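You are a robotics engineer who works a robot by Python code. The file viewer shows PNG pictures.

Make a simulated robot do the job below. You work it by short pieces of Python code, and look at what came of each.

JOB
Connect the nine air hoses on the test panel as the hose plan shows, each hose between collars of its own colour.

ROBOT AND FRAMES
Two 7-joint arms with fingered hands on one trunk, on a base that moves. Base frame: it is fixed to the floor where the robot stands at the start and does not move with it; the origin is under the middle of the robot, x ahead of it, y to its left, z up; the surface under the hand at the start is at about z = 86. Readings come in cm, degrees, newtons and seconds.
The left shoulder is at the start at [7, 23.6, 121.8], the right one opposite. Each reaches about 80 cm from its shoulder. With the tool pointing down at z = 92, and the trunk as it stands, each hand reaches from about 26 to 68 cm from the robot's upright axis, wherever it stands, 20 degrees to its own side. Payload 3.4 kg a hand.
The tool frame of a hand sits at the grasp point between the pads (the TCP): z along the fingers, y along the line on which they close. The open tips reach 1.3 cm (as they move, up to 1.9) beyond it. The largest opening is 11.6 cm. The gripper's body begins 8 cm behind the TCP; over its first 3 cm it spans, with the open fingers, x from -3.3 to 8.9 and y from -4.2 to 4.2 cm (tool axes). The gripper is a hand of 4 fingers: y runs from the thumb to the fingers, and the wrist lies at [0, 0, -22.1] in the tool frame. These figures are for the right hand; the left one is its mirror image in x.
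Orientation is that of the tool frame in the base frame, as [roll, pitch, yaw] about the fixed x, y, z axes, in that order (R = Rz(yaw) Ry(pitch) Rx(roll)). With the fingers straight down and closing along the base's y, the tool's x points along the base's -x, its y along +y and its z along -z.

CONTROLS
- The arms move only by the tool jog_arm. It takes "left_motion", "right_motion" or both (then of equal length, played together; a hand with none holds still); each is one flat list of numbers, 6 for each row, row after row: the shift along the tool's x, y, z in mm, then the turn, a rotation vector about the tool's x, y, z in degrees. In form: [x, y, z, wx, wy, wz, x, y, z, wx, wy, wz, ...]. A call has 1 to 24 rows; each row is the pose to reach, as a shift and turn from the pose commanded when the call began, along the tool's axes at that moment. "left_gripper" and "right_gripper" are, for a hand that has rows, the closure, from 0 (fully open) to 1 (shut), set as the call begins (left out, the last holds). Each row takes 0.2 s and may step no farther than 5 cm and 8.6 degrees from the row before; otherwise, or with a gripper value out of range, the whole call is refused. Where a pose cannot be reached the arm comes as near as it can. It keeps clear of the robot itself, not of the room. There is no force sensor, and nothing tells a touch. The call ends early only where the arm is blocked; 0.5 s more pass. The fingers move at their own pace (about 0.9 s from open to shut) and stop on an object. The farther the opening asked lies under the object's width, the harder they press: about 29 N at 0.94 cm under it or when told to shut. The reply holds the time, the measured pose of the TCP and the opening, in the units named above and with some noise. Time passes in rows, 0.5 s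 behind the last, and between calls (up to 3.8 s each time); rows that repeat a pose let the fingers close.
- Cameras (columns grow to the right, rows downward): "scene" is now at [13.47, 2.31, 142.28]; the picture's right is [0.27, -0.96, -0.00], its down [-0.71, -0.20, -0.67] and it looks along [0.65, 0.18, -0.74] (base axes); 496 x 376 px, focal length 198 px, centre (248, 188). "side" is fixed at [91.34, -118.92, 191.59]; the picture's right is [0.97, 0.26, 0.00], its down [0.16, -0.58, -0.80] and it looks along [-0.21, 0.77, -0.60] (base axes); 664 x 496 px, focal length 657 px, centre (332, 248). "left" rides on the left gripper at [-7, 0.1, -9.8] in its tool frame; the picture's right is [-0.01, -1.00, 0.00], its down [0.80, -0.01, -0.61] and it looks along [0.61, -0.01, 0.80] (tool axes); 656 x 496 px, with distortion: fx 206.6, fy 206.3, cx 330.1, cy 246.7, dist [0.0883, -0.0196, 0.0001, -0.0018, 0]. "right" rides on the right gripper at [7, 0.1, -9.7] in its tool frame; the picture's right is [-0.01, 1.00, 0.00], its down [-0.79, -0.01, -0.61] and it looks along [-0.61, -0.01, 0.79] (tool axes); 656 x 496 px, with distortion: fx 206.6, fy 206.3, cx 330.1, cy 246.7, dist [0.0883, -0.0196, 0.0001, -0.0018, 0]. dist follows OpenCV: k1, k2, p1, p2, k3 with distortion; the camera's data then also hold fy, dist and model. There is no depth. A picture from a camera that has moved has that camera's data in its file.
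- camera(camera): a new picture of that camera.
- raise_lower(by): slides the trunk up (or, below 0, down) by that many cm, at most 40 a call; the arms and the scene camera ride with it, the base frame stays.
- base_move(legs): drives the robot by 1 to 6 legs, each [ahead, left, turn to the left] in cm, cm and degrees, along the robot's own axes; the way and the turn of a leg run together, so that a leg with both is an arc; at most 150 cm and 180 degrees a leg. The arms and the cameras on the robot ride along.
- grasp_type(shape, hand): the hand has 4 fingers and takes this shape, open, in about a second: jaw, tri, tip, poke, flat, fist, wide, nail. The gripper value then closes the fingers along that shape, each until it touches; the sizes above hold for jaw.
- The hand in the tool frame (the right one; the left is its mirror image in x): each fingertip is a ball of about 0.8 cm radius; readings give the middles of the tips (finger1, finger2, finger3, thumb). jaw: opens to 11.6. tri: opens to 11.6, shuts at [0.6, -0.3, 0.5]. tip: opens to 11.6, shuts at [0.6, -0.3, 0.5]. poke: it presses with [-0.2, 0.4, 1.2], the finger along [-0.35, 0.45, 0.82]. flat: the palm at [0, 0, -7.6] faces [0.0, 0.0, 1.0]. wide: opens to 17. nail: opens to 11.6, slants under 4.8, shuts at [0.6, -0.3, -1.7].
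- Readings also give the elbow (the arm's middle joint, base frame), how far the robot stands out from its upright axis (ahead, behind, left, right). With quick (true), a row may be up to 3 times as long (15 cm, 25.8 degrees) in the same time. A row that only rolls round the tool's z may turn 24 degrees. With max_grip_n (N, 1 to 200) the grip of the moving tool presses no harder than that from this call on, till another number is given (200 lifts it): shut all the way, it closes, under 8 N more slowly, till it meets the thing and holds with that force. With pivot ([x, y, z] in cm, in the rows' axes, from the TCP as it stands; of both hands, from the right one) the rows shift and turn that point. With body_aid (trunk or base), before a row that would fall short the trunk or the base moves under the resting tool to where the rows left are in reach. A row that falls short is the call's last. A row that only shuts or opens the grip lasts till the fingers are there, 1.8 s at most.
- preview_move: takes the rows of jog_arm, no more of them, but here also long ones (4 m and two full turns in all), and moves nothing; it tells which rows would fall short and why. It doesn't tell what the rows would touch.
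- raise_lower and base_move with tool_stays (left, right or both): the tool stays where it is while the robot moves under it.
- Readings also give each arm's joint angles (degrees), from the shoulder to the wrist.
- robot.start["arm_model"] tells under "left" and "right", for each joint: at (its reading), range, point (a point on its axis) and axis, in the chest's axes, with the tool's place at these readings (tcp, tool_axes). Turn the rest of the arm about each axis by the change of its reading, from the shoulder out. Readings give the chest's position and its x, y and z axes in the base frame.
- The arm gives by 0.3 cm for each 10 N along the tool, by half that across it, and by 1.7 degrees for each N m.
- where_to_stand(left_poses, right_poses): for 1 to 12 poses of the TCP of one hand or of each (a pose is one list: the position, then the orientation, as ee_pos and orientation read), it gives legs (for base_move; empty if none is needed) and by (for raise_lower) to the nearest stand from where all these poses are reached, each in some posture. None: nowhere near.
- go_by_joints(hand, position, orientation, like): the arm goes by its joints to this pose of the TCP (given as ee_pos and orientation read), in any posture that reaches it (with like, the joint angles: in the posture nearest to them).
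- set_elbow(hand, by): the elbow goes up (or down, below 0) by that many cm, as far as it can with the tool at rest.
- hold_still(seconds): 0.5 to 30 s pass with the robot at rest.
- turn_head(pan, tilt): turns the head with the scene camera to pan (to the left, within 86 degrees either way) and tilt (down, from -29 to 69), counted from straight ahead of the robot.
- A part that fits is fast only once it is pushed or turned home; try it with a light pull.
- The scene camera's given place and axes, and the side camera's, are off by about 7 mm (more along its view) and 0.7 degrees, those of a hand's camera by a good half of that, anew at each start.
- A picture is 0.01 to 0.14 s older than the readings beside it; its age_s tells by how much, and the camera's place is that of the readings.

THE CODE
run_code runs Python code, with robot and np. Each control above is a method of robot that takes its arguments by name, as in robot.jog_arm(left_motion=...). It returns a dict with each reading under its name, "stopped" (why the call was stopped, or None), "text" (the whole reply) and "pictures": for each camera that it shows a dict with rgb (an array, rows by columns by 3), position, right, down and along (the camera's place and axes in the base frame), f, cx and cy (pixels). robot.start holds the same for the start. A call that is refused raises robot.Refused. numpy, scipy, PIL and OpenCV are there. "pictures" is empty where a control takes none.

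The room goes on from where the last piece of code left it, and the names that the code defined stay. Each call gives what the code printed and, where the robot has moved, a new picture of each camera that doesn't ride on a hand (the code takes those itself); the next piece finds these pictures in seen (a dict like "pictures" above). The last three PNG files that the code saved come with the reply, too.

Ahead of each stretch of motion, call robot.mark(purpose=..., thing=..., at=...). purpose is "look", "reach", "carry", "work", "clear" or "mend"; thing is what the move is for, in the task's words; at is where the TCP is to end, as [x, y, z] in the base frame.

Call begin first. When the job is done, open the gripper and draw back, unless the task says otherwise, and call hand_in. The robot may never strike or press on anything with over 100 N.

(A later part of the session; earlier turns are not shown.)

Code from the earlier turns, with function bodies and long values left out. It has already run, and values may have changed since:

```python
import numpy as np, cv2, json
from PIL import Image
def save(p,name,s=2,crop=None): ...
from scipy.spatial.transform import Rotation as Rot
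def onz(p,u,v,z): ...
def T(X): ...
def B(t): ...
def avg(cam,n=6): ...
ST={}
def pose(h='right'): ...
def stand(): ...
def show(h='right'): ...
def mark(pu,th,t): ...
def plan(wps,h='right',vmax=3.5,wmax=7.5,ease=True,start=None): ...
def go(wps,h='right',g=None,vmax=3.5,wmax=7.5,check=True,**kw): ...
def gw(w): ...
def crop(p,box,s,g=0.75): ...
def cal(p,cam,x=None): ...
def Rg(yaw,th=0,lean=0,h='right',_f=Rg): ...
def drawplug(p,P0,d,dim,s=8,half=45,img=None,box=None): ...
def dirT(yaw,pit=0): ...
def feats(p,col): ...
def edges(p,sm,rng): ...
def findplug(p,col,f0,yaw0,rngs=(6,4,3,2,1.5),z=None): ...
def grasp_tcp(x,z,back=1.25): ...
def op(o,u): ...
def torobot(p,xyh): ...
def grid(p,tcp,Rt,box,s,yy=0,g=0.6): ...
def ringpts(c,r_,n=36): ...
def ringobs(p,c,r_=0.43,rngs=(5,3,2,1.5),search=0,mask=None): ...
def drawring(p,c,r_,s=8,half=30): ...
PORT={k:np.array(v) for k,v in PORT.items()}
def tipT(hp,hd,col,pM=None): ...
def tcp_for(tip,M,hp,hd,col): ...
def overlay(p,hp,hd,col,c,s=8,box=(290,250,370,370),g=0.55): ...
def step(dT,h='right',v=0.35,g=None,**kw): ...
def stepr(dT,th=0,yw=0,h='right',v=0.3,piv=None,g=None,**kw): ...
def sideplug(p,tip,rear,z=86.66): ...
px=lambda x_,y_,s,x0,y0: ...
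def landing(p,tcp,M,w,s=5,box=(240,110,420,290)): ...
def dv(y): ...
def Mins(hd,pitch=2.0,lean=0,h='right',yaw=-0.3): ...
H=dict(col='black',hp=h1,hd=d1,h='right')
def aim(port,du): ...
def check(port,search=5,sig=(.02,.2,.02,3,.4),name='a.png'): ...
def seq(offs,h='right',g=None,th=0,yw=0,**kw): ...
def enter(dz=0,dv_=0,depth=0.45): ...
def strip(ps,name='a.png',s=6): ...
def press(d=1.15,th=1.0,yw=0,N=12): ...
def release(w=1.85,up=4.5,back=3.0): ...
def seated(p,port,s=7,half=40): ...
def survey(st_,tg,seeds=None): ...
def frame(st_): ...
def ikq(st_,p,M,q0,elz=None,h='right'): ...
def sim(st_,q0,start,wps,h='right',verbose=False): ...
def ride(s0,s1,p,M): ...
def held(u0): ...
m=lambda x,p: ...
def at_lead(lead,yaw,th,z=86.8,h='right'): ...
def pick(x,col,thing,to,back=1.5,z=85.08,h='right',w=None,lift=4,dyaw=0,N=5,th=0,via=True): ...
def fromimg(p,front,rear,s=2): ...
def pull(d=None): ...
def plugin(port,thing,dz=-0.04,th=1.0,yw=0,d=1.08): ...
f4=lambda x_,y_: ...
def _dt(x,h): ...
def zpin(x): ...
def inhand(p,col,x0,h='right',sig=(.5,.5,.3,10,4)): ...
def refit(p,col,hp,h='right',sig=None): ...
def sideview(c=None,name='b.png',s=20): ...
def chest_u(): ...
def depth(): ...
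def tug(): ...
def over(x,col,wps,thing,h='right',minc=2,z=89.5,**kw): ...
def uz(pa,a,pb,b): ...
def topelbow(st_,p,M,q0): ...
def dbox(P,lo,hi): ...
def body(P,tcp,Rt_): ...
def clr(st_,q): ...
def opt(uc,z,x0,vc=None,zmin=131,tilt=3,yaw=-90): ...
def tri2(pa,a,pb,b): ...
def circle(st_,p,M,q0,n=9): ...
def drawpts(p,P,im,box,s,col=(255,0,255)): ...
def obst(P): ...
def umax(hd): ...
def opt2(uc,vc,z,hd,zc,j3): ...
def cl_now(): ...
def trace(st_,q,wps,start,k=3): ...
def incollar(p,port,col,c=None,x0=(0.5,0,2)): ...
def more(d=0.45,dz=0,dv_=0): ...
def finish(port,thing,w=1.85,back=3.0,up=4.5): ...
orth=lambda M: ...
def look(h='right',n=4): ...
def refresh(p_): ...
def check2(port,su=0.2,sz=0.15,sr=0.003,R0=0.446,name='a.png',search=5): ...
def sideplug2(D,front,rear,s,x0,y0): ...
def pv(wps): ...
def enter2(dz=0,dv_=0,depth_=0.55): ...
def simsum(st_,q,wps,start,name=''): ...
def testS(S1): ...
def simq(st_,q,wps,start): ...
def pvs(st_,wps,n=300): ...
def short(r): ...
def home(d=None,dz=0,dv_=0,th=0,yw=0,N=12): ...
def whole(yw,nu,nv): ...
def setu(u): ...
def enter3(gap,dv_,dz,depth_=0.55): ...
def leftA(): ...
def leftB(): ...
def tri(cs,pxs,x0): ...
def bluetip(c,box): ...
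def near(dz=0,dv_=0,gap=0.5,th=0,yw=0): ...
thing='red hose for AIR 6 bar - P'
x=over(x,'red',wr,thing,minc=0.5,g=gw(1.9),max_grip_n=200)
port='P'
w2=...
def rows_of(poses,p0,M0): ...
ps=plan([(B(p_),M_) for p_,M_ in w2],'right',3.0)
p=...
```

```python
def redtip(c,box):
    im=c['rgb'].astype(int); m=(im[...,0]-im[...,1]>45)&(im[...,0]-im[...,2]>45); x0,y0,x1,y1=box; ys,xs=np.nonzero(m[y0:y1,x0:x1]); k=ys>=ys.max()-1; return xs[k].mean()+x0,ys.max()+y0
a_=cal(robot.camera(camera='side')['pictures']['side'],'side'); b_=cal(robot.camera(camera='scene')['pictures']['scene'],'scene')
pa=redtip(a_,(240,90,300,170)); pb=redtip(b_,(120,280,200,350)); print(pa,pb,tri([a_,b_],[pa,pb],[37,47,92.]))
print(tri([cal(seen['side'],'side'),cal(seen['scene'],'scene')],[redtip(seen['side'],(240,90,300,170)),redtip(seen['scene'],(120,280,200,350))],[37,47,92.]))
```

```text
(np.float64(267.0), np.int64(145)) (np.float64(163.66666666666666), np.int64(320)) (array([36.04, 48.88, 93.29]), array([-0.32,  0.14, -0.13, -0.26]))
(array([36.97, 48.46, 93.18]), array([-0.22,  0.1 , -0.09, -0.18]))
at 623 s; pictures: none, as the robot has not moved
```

```python
w3=[([45,38,135.5],Rg(-44,0,8)),([50.5,33,126.5],Rg(-45,0,3)),([56.5,26.8,117],Rg(-47))]
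simsum(stand(),np.array(ST['right_joint angles']),w3,pose(),'lay')
r=go(w3,vmax=2.8); show()
D=cal(avg('side',6),'side'); Image.fromarray(crop(D,(210,90,400,260),5,0.8)).save('a.png')
p=look(); hp,hd,i1=inhand(p,'red',H['hp']); save(p,'b.png')
```

```text
lay {'err': 0.0, 'panel': 11.8, 'gus': 25.6, 'wall': 27.4, 'sign': 14.2} lim [ 39.  65.  36.  18.  45.  16. 105.] j6 87.0 q [ 110.   78. -111.  124.   93.  -87.   42.] el [ 51.  -3. 141.]
t 631.2 right tcp(T) [ 56.44  26.6  116.97] w 0.35 q [ 106.   80. -107.  125.   92.  -88.   42.] el [ 51.  -3. 140.] stand [  7.5  24.9  40.7 138.8]
inhand [-3.36  0.08 -1.4  -0.79 -4.95] rms 0.33
at 634 s; pictures: scene, side, a.png, b.png
```

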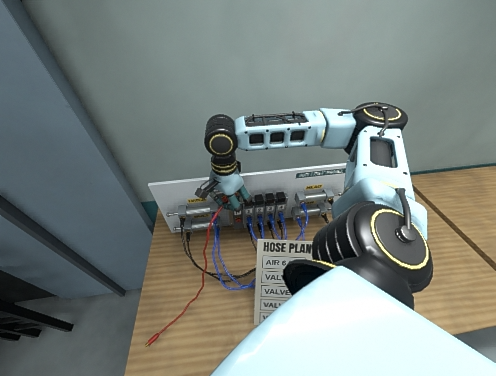

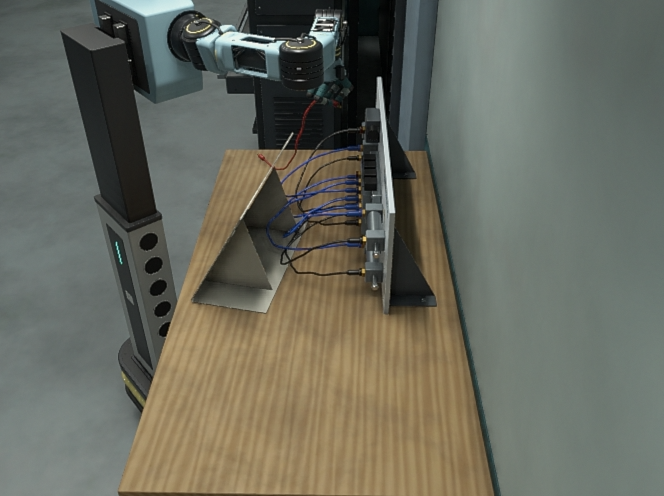

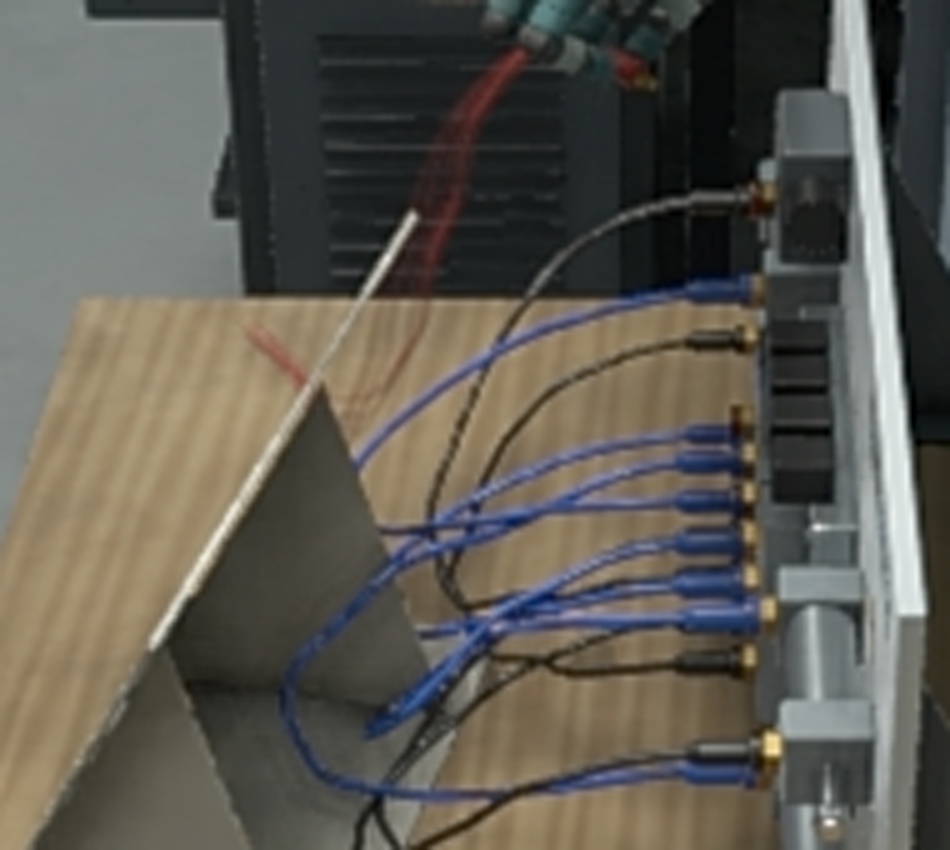

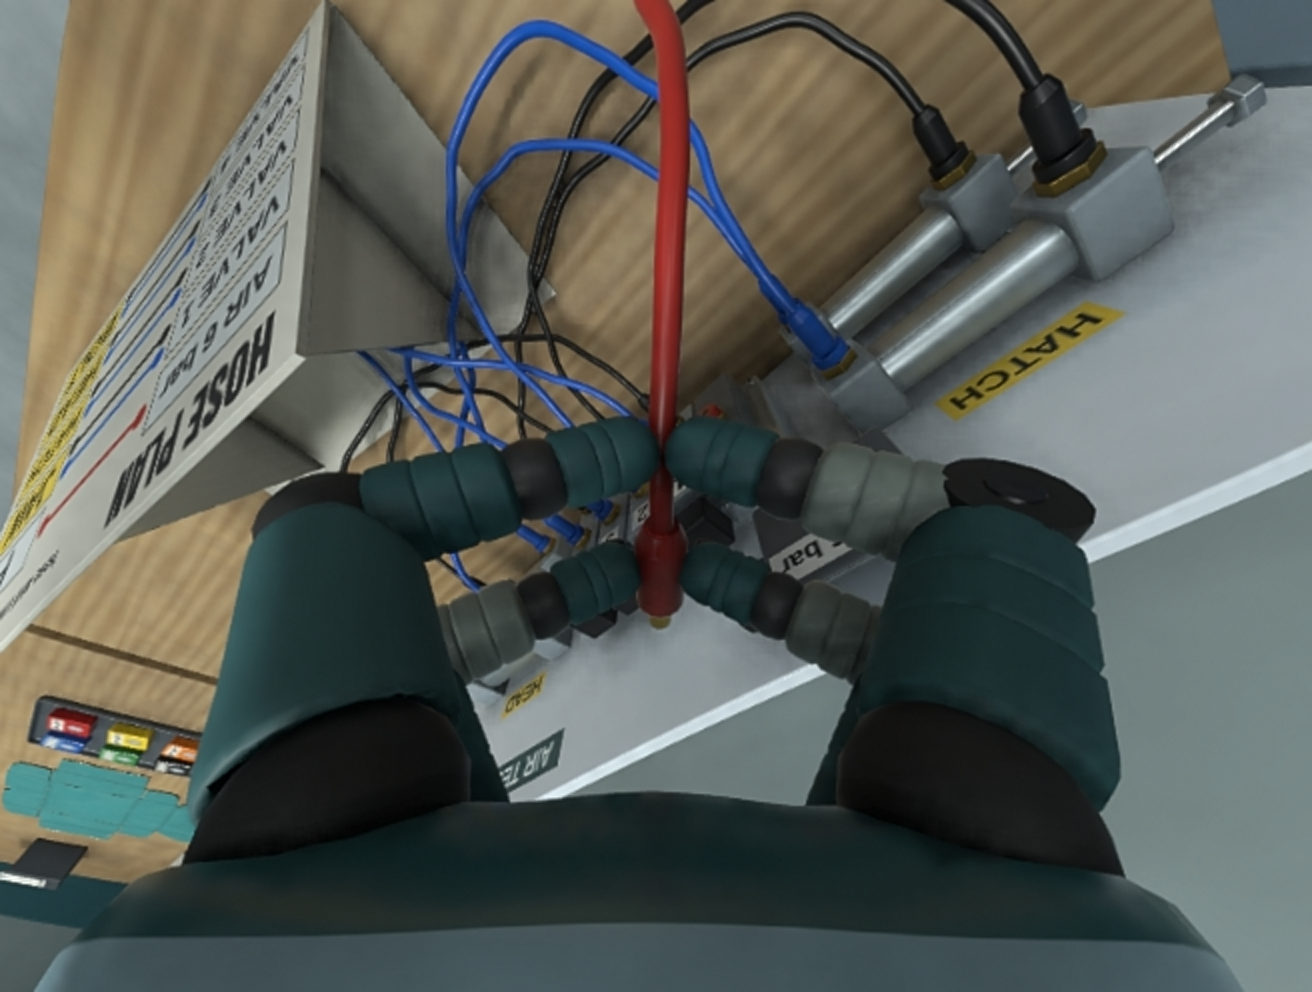

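```python
a_=cal(robot.camera(camera='side')['pictures']['side'],'side'); b_=cal(robot.camera(camera='scene')['pictures']['scene'],'scene')
a_=cal(avg('side',4),'side'); b_=cal(avg('scene',4),'scene')
Image.fromarray(np.hstack([crop(a_,(220,80,360,200),7,0.8),crop(b_,(110,190,260,376),4,0.8)[:,:][:744].repeat(1,0)[:744].copy() if False else cv2.resize(crop(b_,(110,190,260,376),5,0.8),(678,840))])).save('a.png')
im=b_['rgb'].astype(int); m=(im[...,0]-im[...,1]>40)&(im[...,0]-im[...,2]>40)
for y in range(280,356,6):
    xs=np.nonzero(m[y,120:230])[0]
    if len(xs): print(y,T(onz(b_,xs.mean()+120,y,86.4)).round(1))
```

```text
280 [48.1 38.8 86.4]
286 [46.  38.8 86.4]
292 [44.3 40.2 86.4]
298 [42.6 41.5 86.4]
304 [41.1 43.6 86.4]
310 [39.5 44.8 86.4]
316 [38.1 46.5 86.4]
322 [36.8 48.5 86.4]
328 [35.5 50.5 86.4]
334 [34.3 52.7 86.4]
340 [33.  53.9 86.4]
at 634 s; pictures: a.png
```

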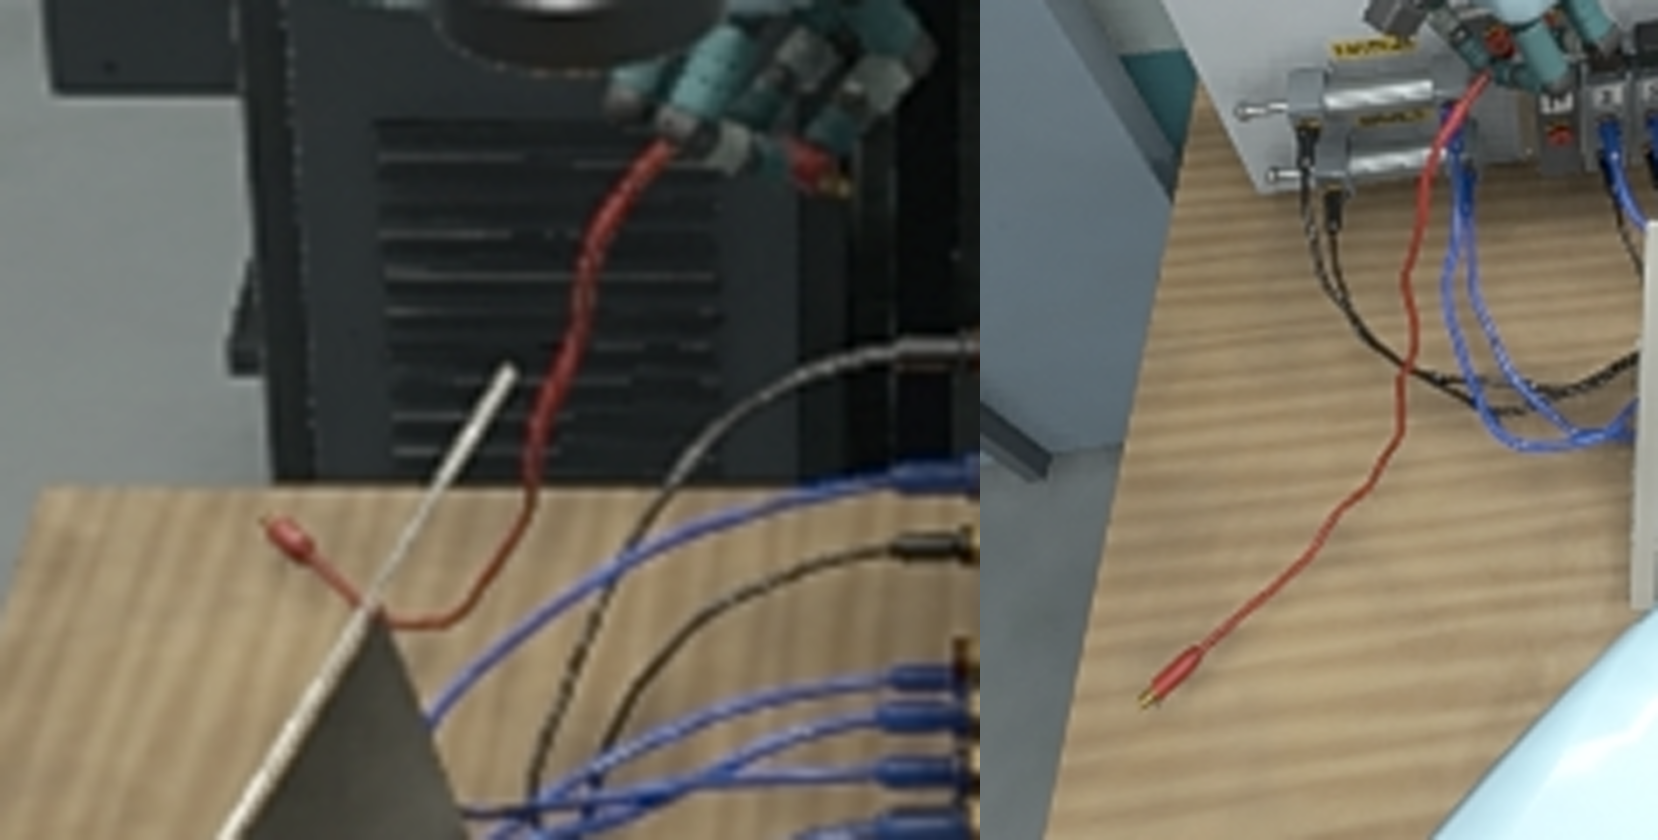

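```python
PORT['P']=np.array([63.87,23.68,97.8]); H['hp'],H['hd']=hp,hd; H['M']=Mins(H['hd'],1.3)
w4=[([57,23.8,108.5],Rg(-30,1)),([57.3,23.0,102],Rg(-22,3)),([57.9,23.3,98.8],Rg(-9,5)),(aim(port,-1.5)+[0,0,0.9],Rg(-1,6)),(aim(port,-1.4),H['M'])]
print(aim(port,-1.4)); simsum(stand(),np.array(ST['right_joint angles']),w4,pose(),'P')
mark('carry',thing,aim(port,-1.4)); r=go(w4,vmax=2.4,wmax=6); show(); print(cl_now()); check2(port); sideview()
```

```text
hand yaw,tilt [0.49 6.25]
[58.07 23.58 96.02]
P {'err': 0.0, 'panel': 3.0, 'gus': 21.4, 'wall': 27.3, 'sign': 4.3} lim [ 65.  65.  22.  19.  74.  29. 134.] j6 55.0 q [  85.   71. -125.  113.   63.  -55.    3.] el [ 53.  -1. 136.]
t 636.6 right tcp(T) [58.29 23.79 95.66] w 0.32 q [  82.   72. -123.  113.   61.  -55.    4.] el [ 53.  -1. 136.] stand [  7.5  24.9  40.7 139. ]
{'panel': 3.7, 'gus': 21.7, 'wall': 28.2, 'sign': 4.6}
inhand [-3.28  0.1  -1.39 -0.52 -5.6 ] rms 0.27
ring at fixed u [63.87 23.68 97.85] r 0.456 w 1.0 -> ring [63.64 23.68 97.96] tip-ring [-1.17  0.2  -0.43] dir [ 1.   -0.01  0.02]
at 637 s; pictures: scene, side, a.png, b.png
```

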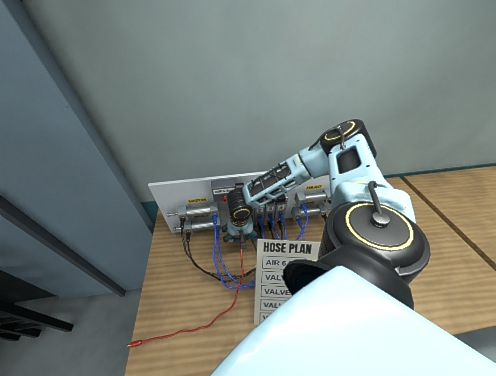

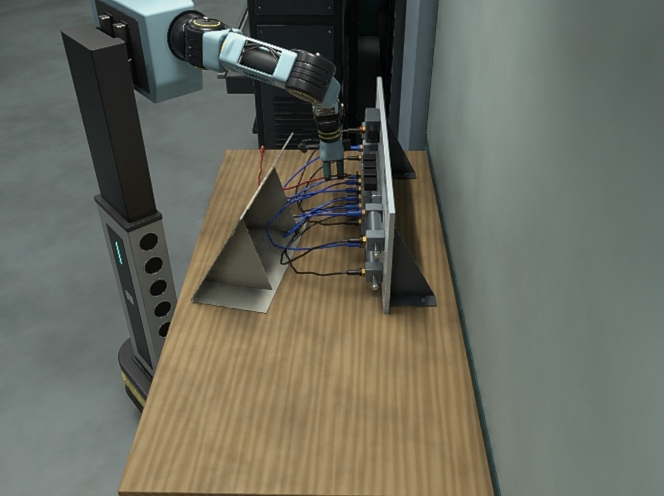

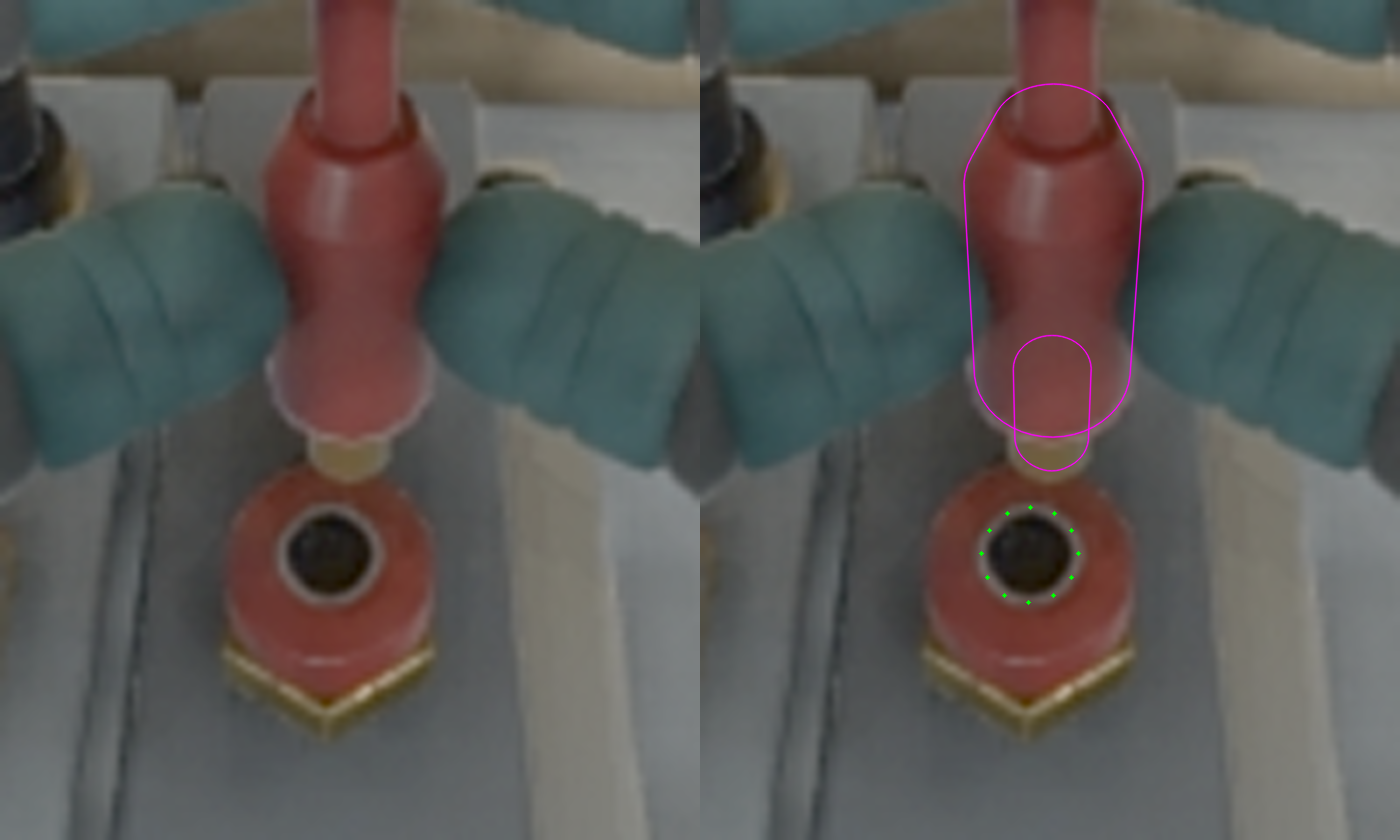

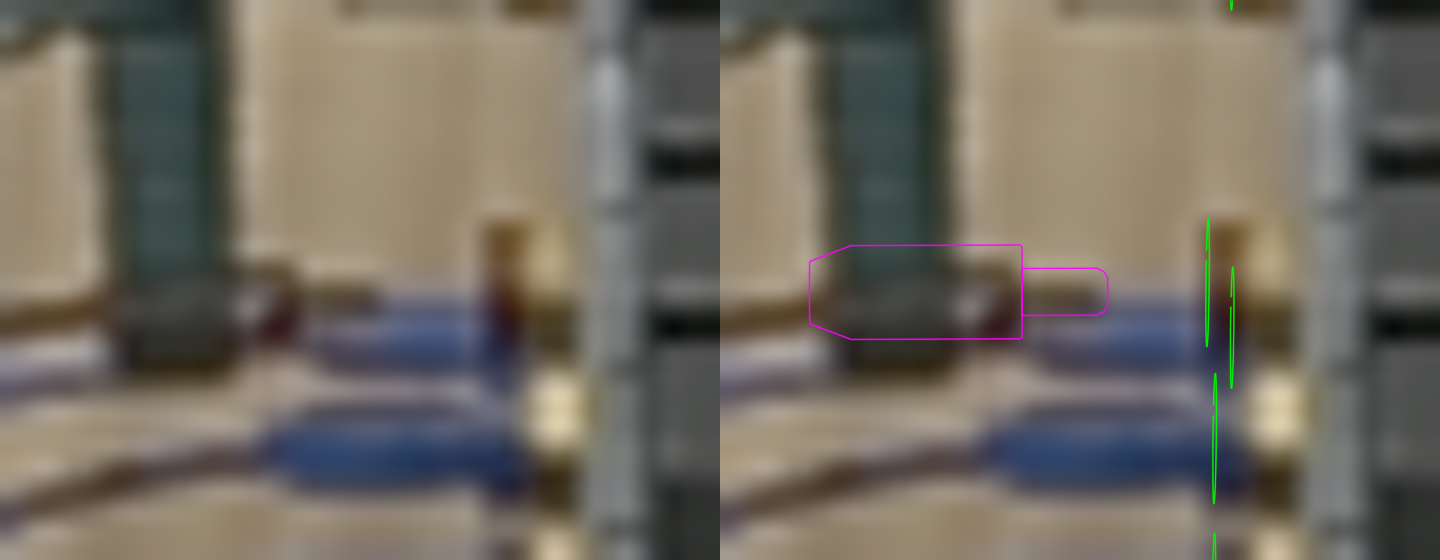

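```python
setu(63.85); mark('work',thing,aim(port,1.2)); near(dz=-0.06,gap=0.42); sideview()
```

```text
ring [63.85 23.68 97.86]
lag [-0.19  0.19 -0.01] sum [-0.57  0.23 -0.04] rot [-0.04 -0.03  0.09] tcp [59.31 23.37 96.04]
ring [63.85 23.59 97.88] r 0.46 w 0.5 tip-ring [-0.28 -0.07  0.06] dir [ 1.   -0.01  0.02]
at 638 s; pictures: scene, side, a.png, b.png
```

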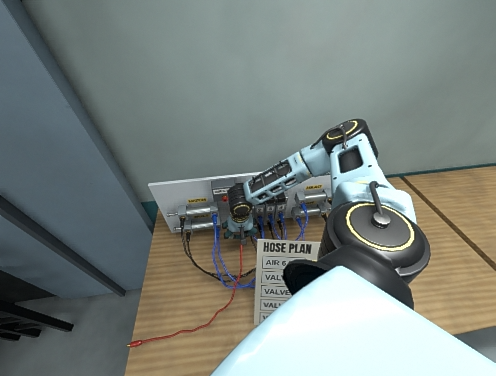

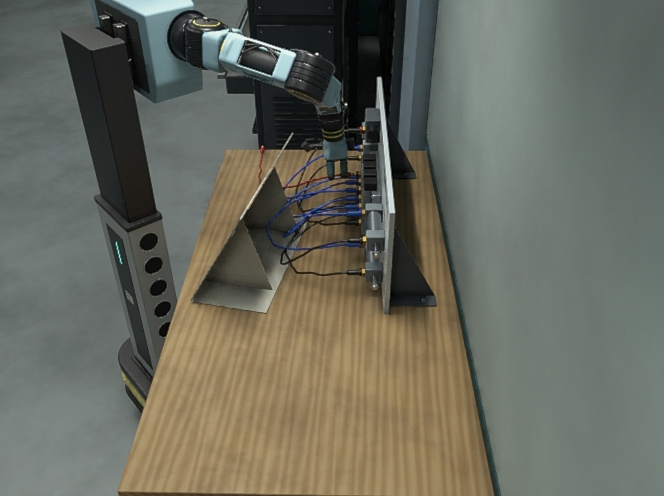

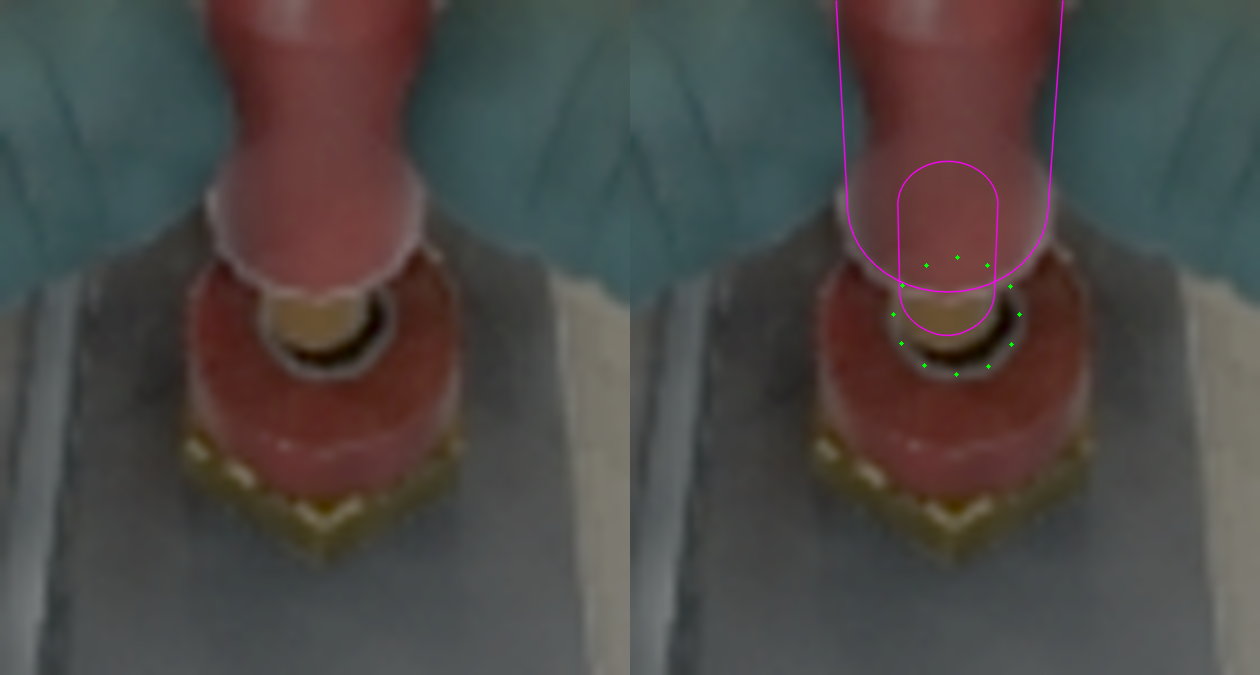

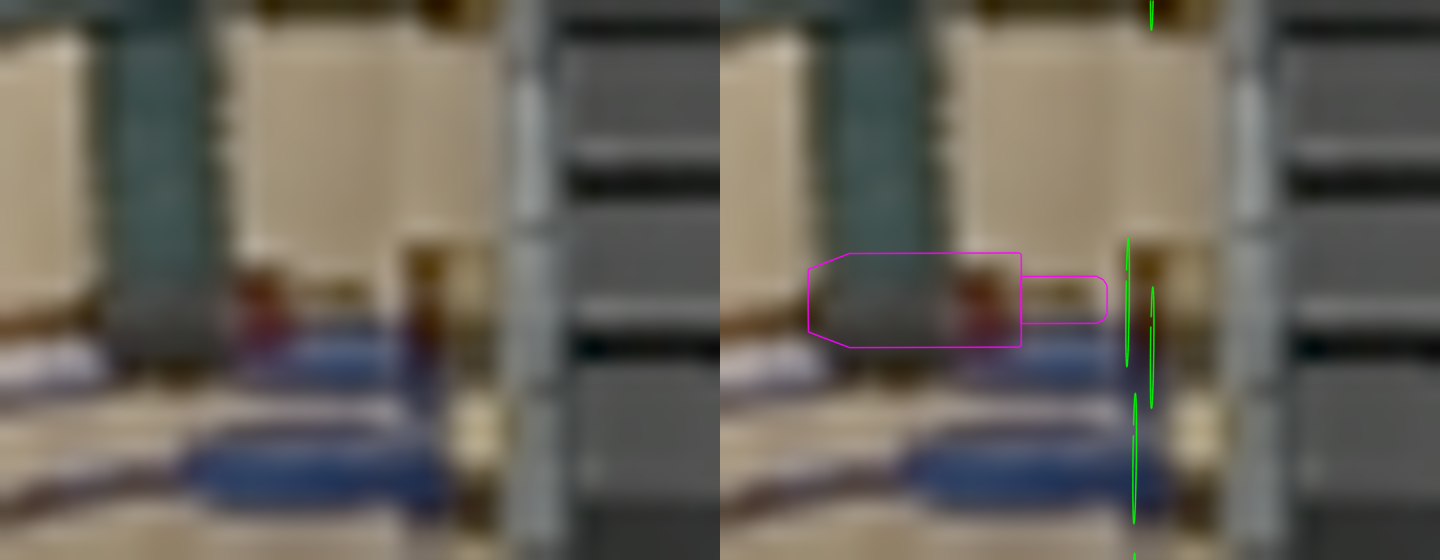

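```python
enter3(0.36,0.07,-0.17,0.55)
```

```text
lag [ 0.31 -0.1   0.05] sum [ 0.31 -0.1   0.05] rot [ 0.08 -0.02  0.03] tcp [59.86 23.58 95.93]
depth 0.20914596283363096 trunk -0.12811732680203924
at 639 s; pictures: scene, side, a.png
```

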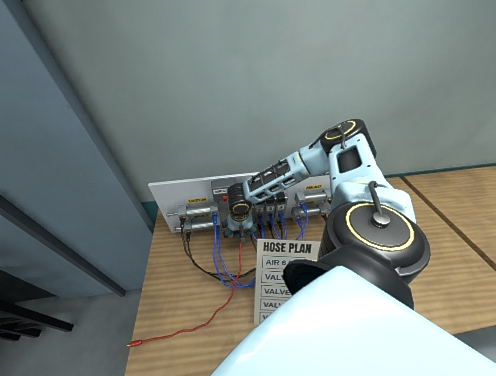

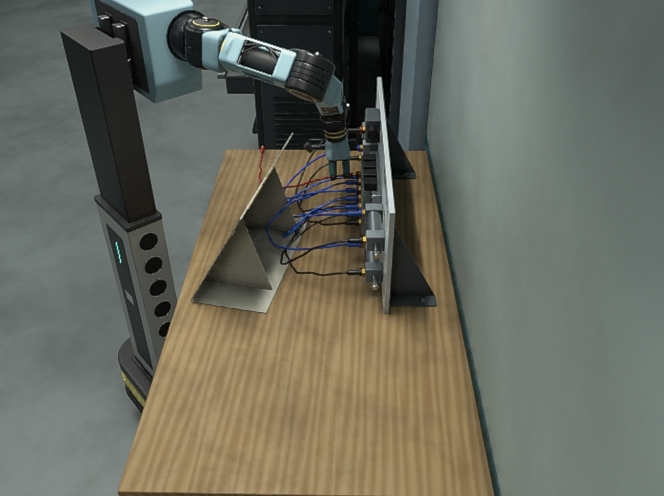

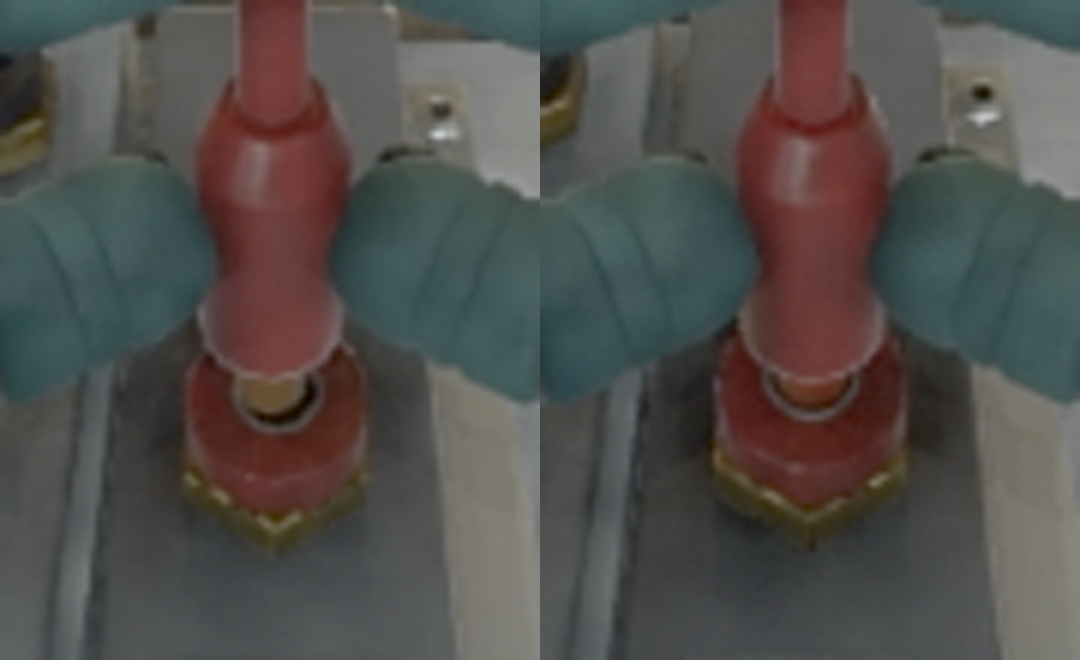

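```python
home(d=1.5,dz=0.05)
```

```text
lag [ 0.49 -0.01 -0.08] sum [ 0.81 -0.11 -0.03] rot [ 0.04 -0.31  0.03] tcp [60.84 23.54 96.07]
depth 1.21 trunk -0.42
at 640 s; pictures: scene, side, a.png
```

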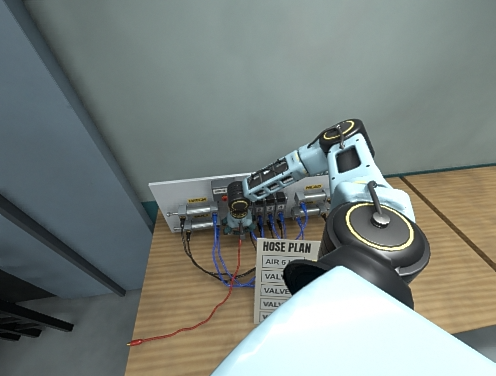

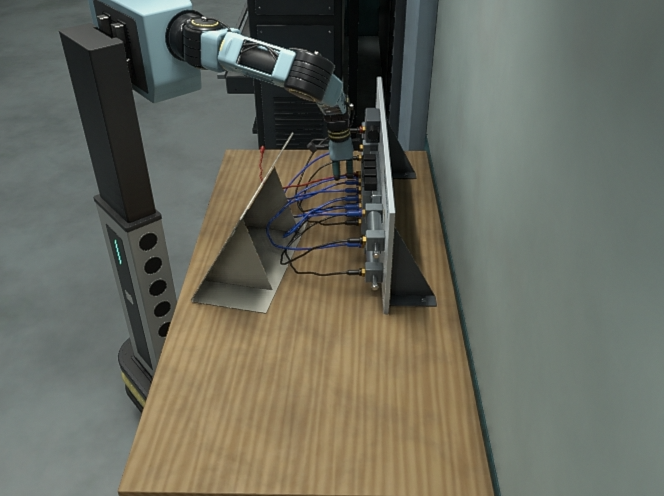

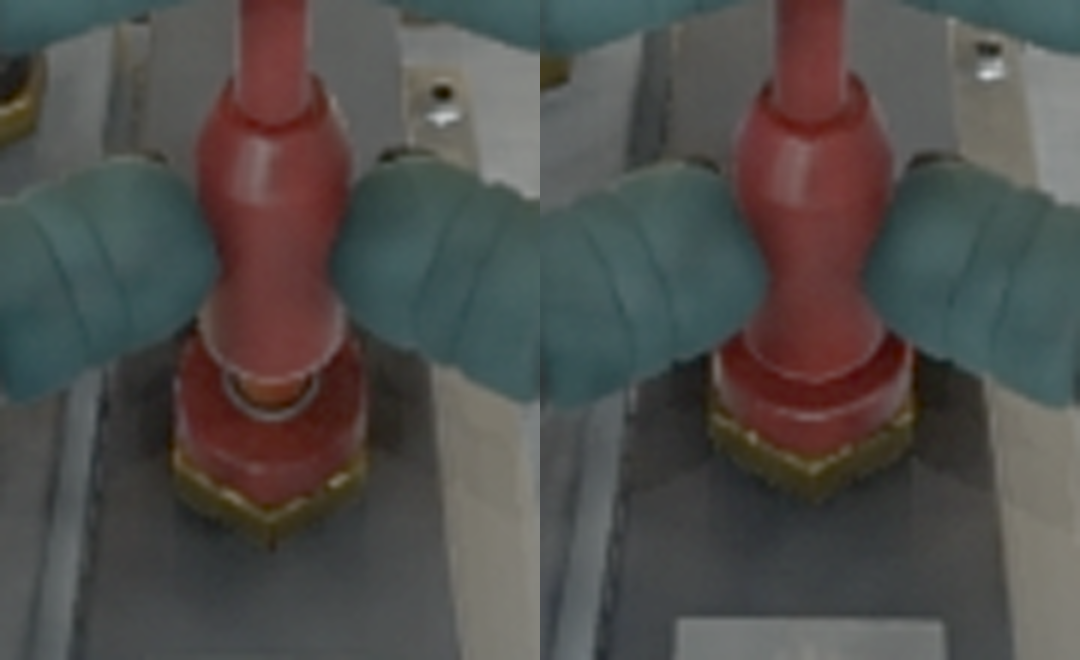

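```python
more(0.28)
```

```text
lag [ 0.17  0.06 -0.02] sum [ 0.98 -0.05 -0.05] rot [ 0.04 -0.23  0.03] tcp [60.96 23.45 95.93]
depth 1.32 trunk -0.61
at 641 s; pictures: scene, side, a.png
```

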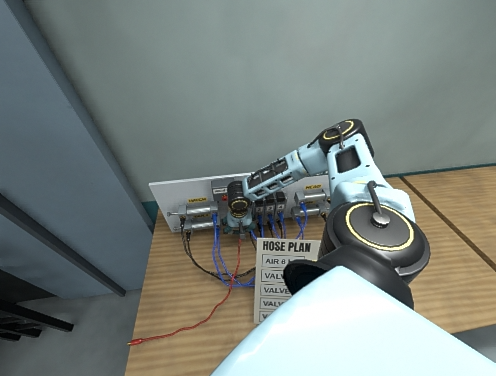

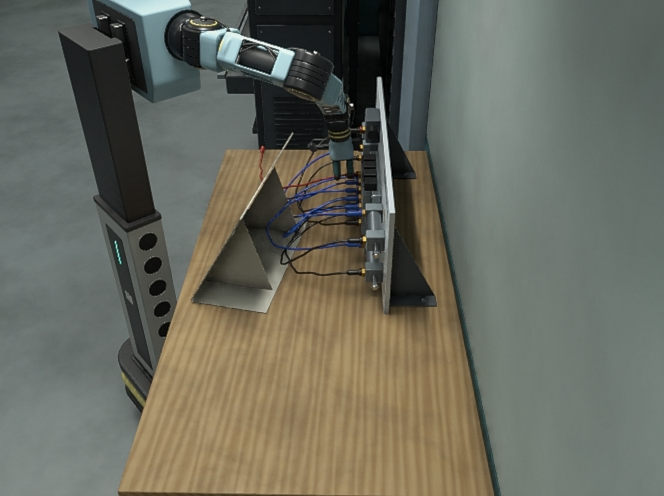

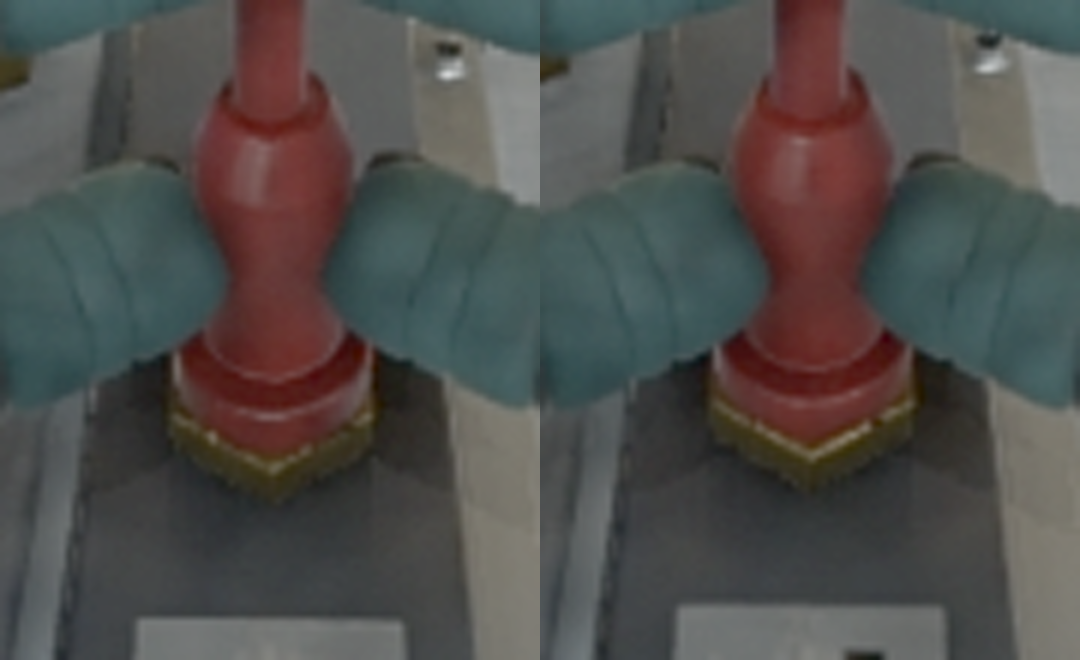

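```python
ok=finish(port,thing,w=1.8,back=1.8,up=4.0); print(cl_now())
if not ok: strip([H['v2'],H['v3']])
else:
    D=cal(avg('side',8),'side'); Sc=cal(avg('scene',8),'scene')
    Image.fromarray(np.hstack([crop(D,(235,130,295,190),12,0.7),crop(Sc,(115,310,175,370),12,0.7)])).save('b.png')
```

```text
lag [-1.39 -0.05 -0.2 ] sum [-0.41 -0.1  -0.25] rot [-0.24  0.32  0.06] tcp [60.66 23.59 96.17]
gave 0.2 trunk 0.18
True
t 644.3 right tcp(T) [ 58.53  23.51 100.04] w 1.79 q [  86.   78. -119.  119.   65.  -62.   -0.] el [ 51.  -3. 137.] stand [  7.5  24.9  40.7 139. ]
{'panel': 3.3, 'gus': 21.7, 'wall': 27.8, 'sign': 3.1}
at 644 s; pictures: scene, side, a.png, b.png
```

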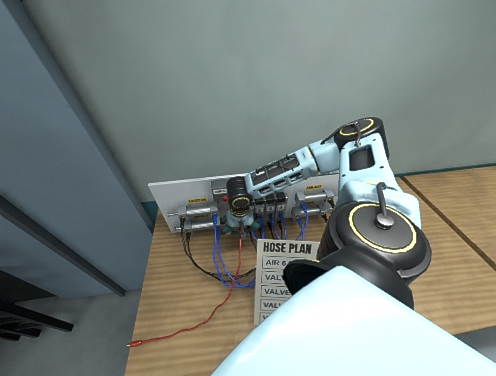

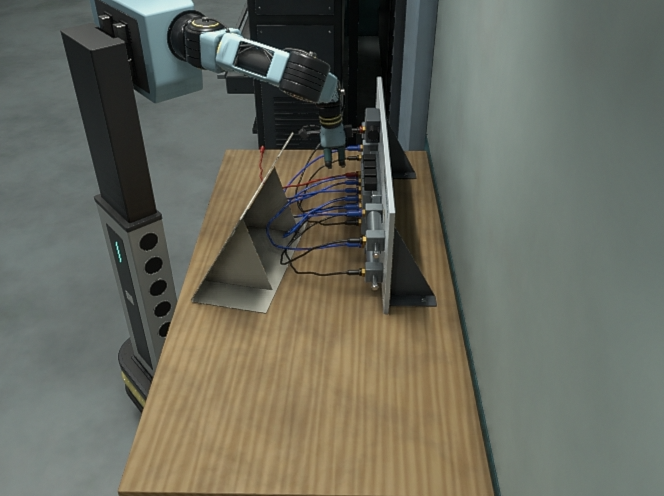

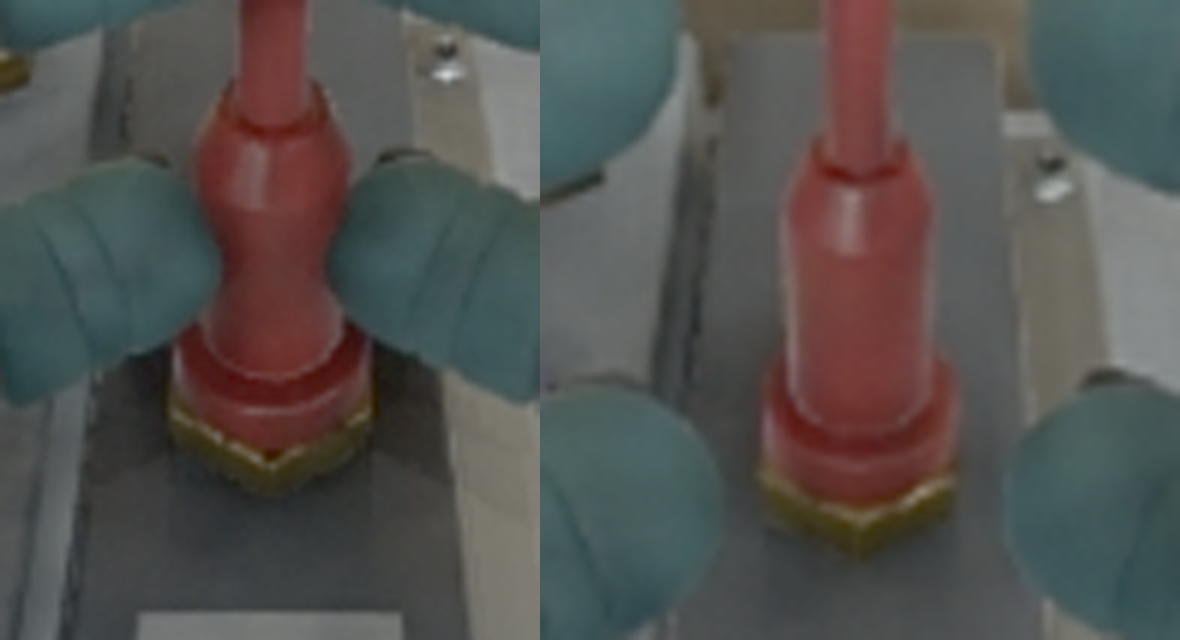

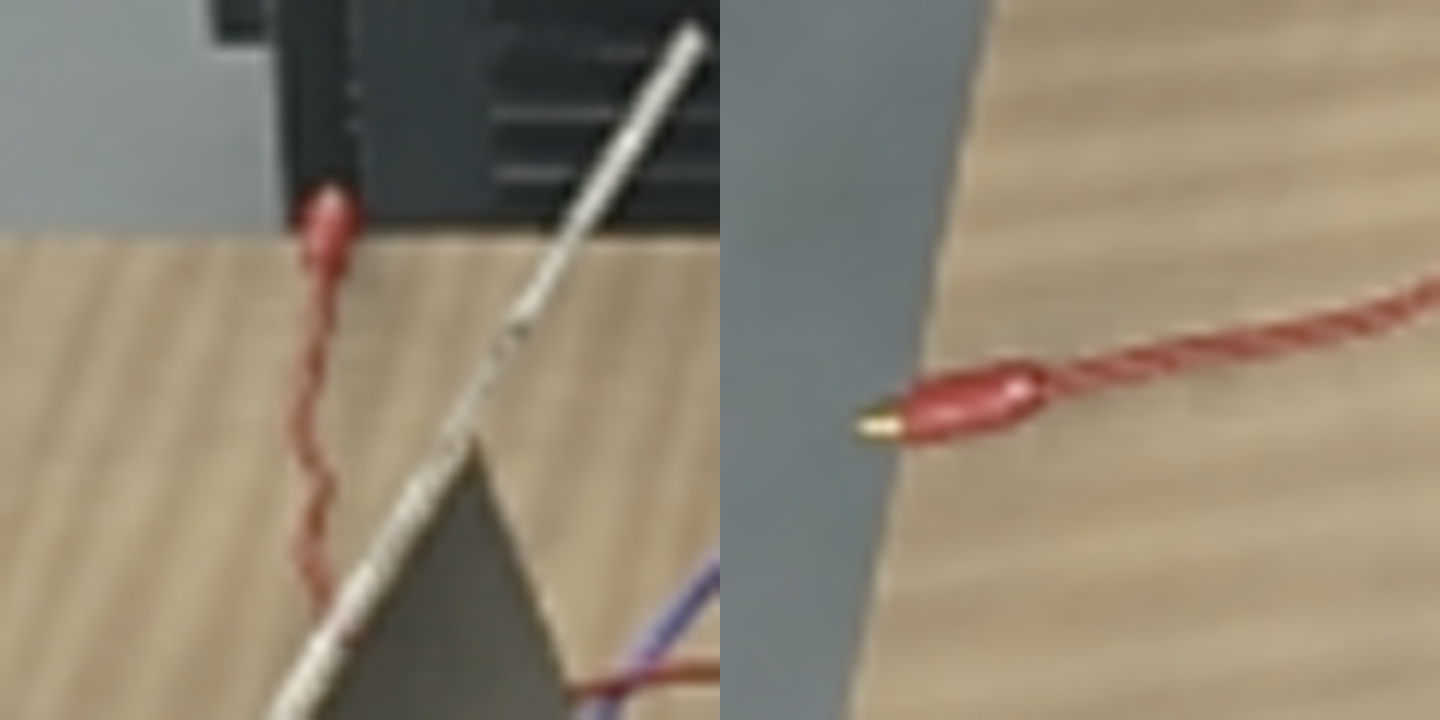

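```python
x=sideplug2(Sc,(183,422),(325,385),12,115,310); print(x, sideplug2(D,(331,212),(323,275),12,235,130))
wr=[([58.3,24,104],Rg(-4,4)),([57,29,109],Rg(0,1)),([49,40,107],Rg(42)),([39,51,98],Rg(x[2]-12))]
wd=[(grasp_tcp(x,89.5,1.5),Rg(x[2])),(grasp_tcp(x,84.95,1.6),Rg(x[2]))]
wc=[(grasp_tcp(x,89,1.6),Rg(x[2])),([39,52,102],Rg(75)),([48,41,112],Rg(35)),([55,30,112.5],Rg(5,3)),([60.7,27.5,108.6],Rg(0,6))]
s_=short(pvs(stand(),wr+wd+wc)); print(s_)
q1,e1=simsum(stand(),np.array(ST['right_joint angles']),wr+wd,pose(),'reach'); q2,e2=simsum(stand(),q1,wc,e1,'air')
```

```text
[32.87 59.98 93.47] [33.07 59.95 92.19]
OK
reach {'err': 0.0, 'panel': 2.9, 'gus': 18.8, 'wall': 26.5, 'sign': 3.2} lim [75. 10. 30. 24. 80. 39. 98.] j6 57.0 q [  58.  -13. -116.   45.   78.  -57.  -74.] el [ 39.  32. 124.]
air {'err': 0.0, 'panel': 3.4, 'gus': 18.8, 'wall': 25.3, 'sign': 8.6} lim [ 73.  13.  32.  19.  76.  34. 101.] j6 58.0 q [  93.   74. -109.  116.   77.  -75.   -5.] el [ 52.  -1. 139.]
at 644 s; pictures: scene, side
```

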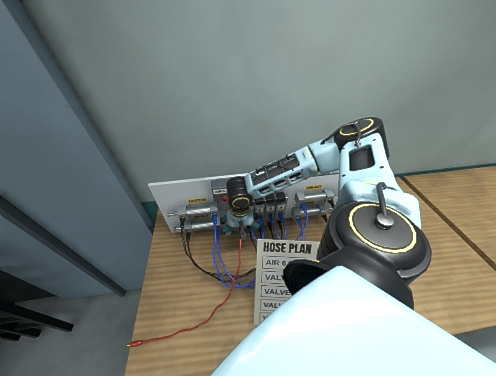

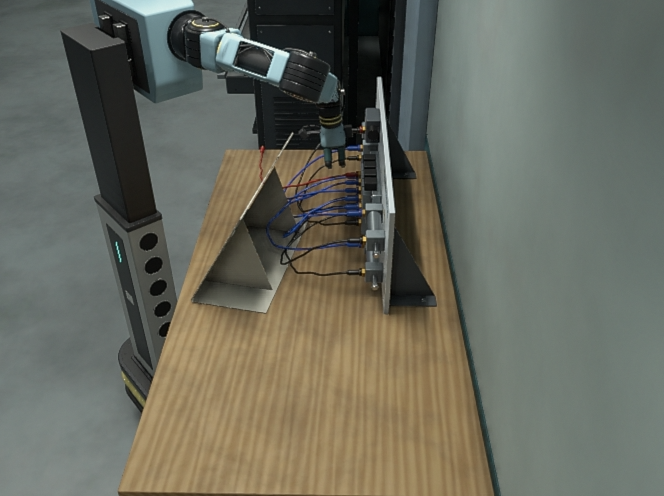

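```python
x=np.array([32.95,60.0,93.]); x=over(x,'red',wr,thing,minc=0.5,g=gw(1.9),max_grip_n=200); print(cl_now())
```

```text
(array([10.29,  9.5 ]), array([  59.,  -12., -116.,   47.,   78.,  -57.,  -72.]), np.float64(0.0))
t 649.7 right tcp(T) [32.97 56.67 89.39] w 1.8 q [  66.   -7. -114.   61.   77.  -61.  -66.] el [ 43.  32. 127.] stand [  7.5  24.9  40.7 139. ]
plug [33.19 59.79 91.65] rms 0.31
{'panel': 19.3, 'gus': 30.5, 'wall': 39.7, 'sign': 12.3}
at 650 s; pictures: scene, side, a.png
```

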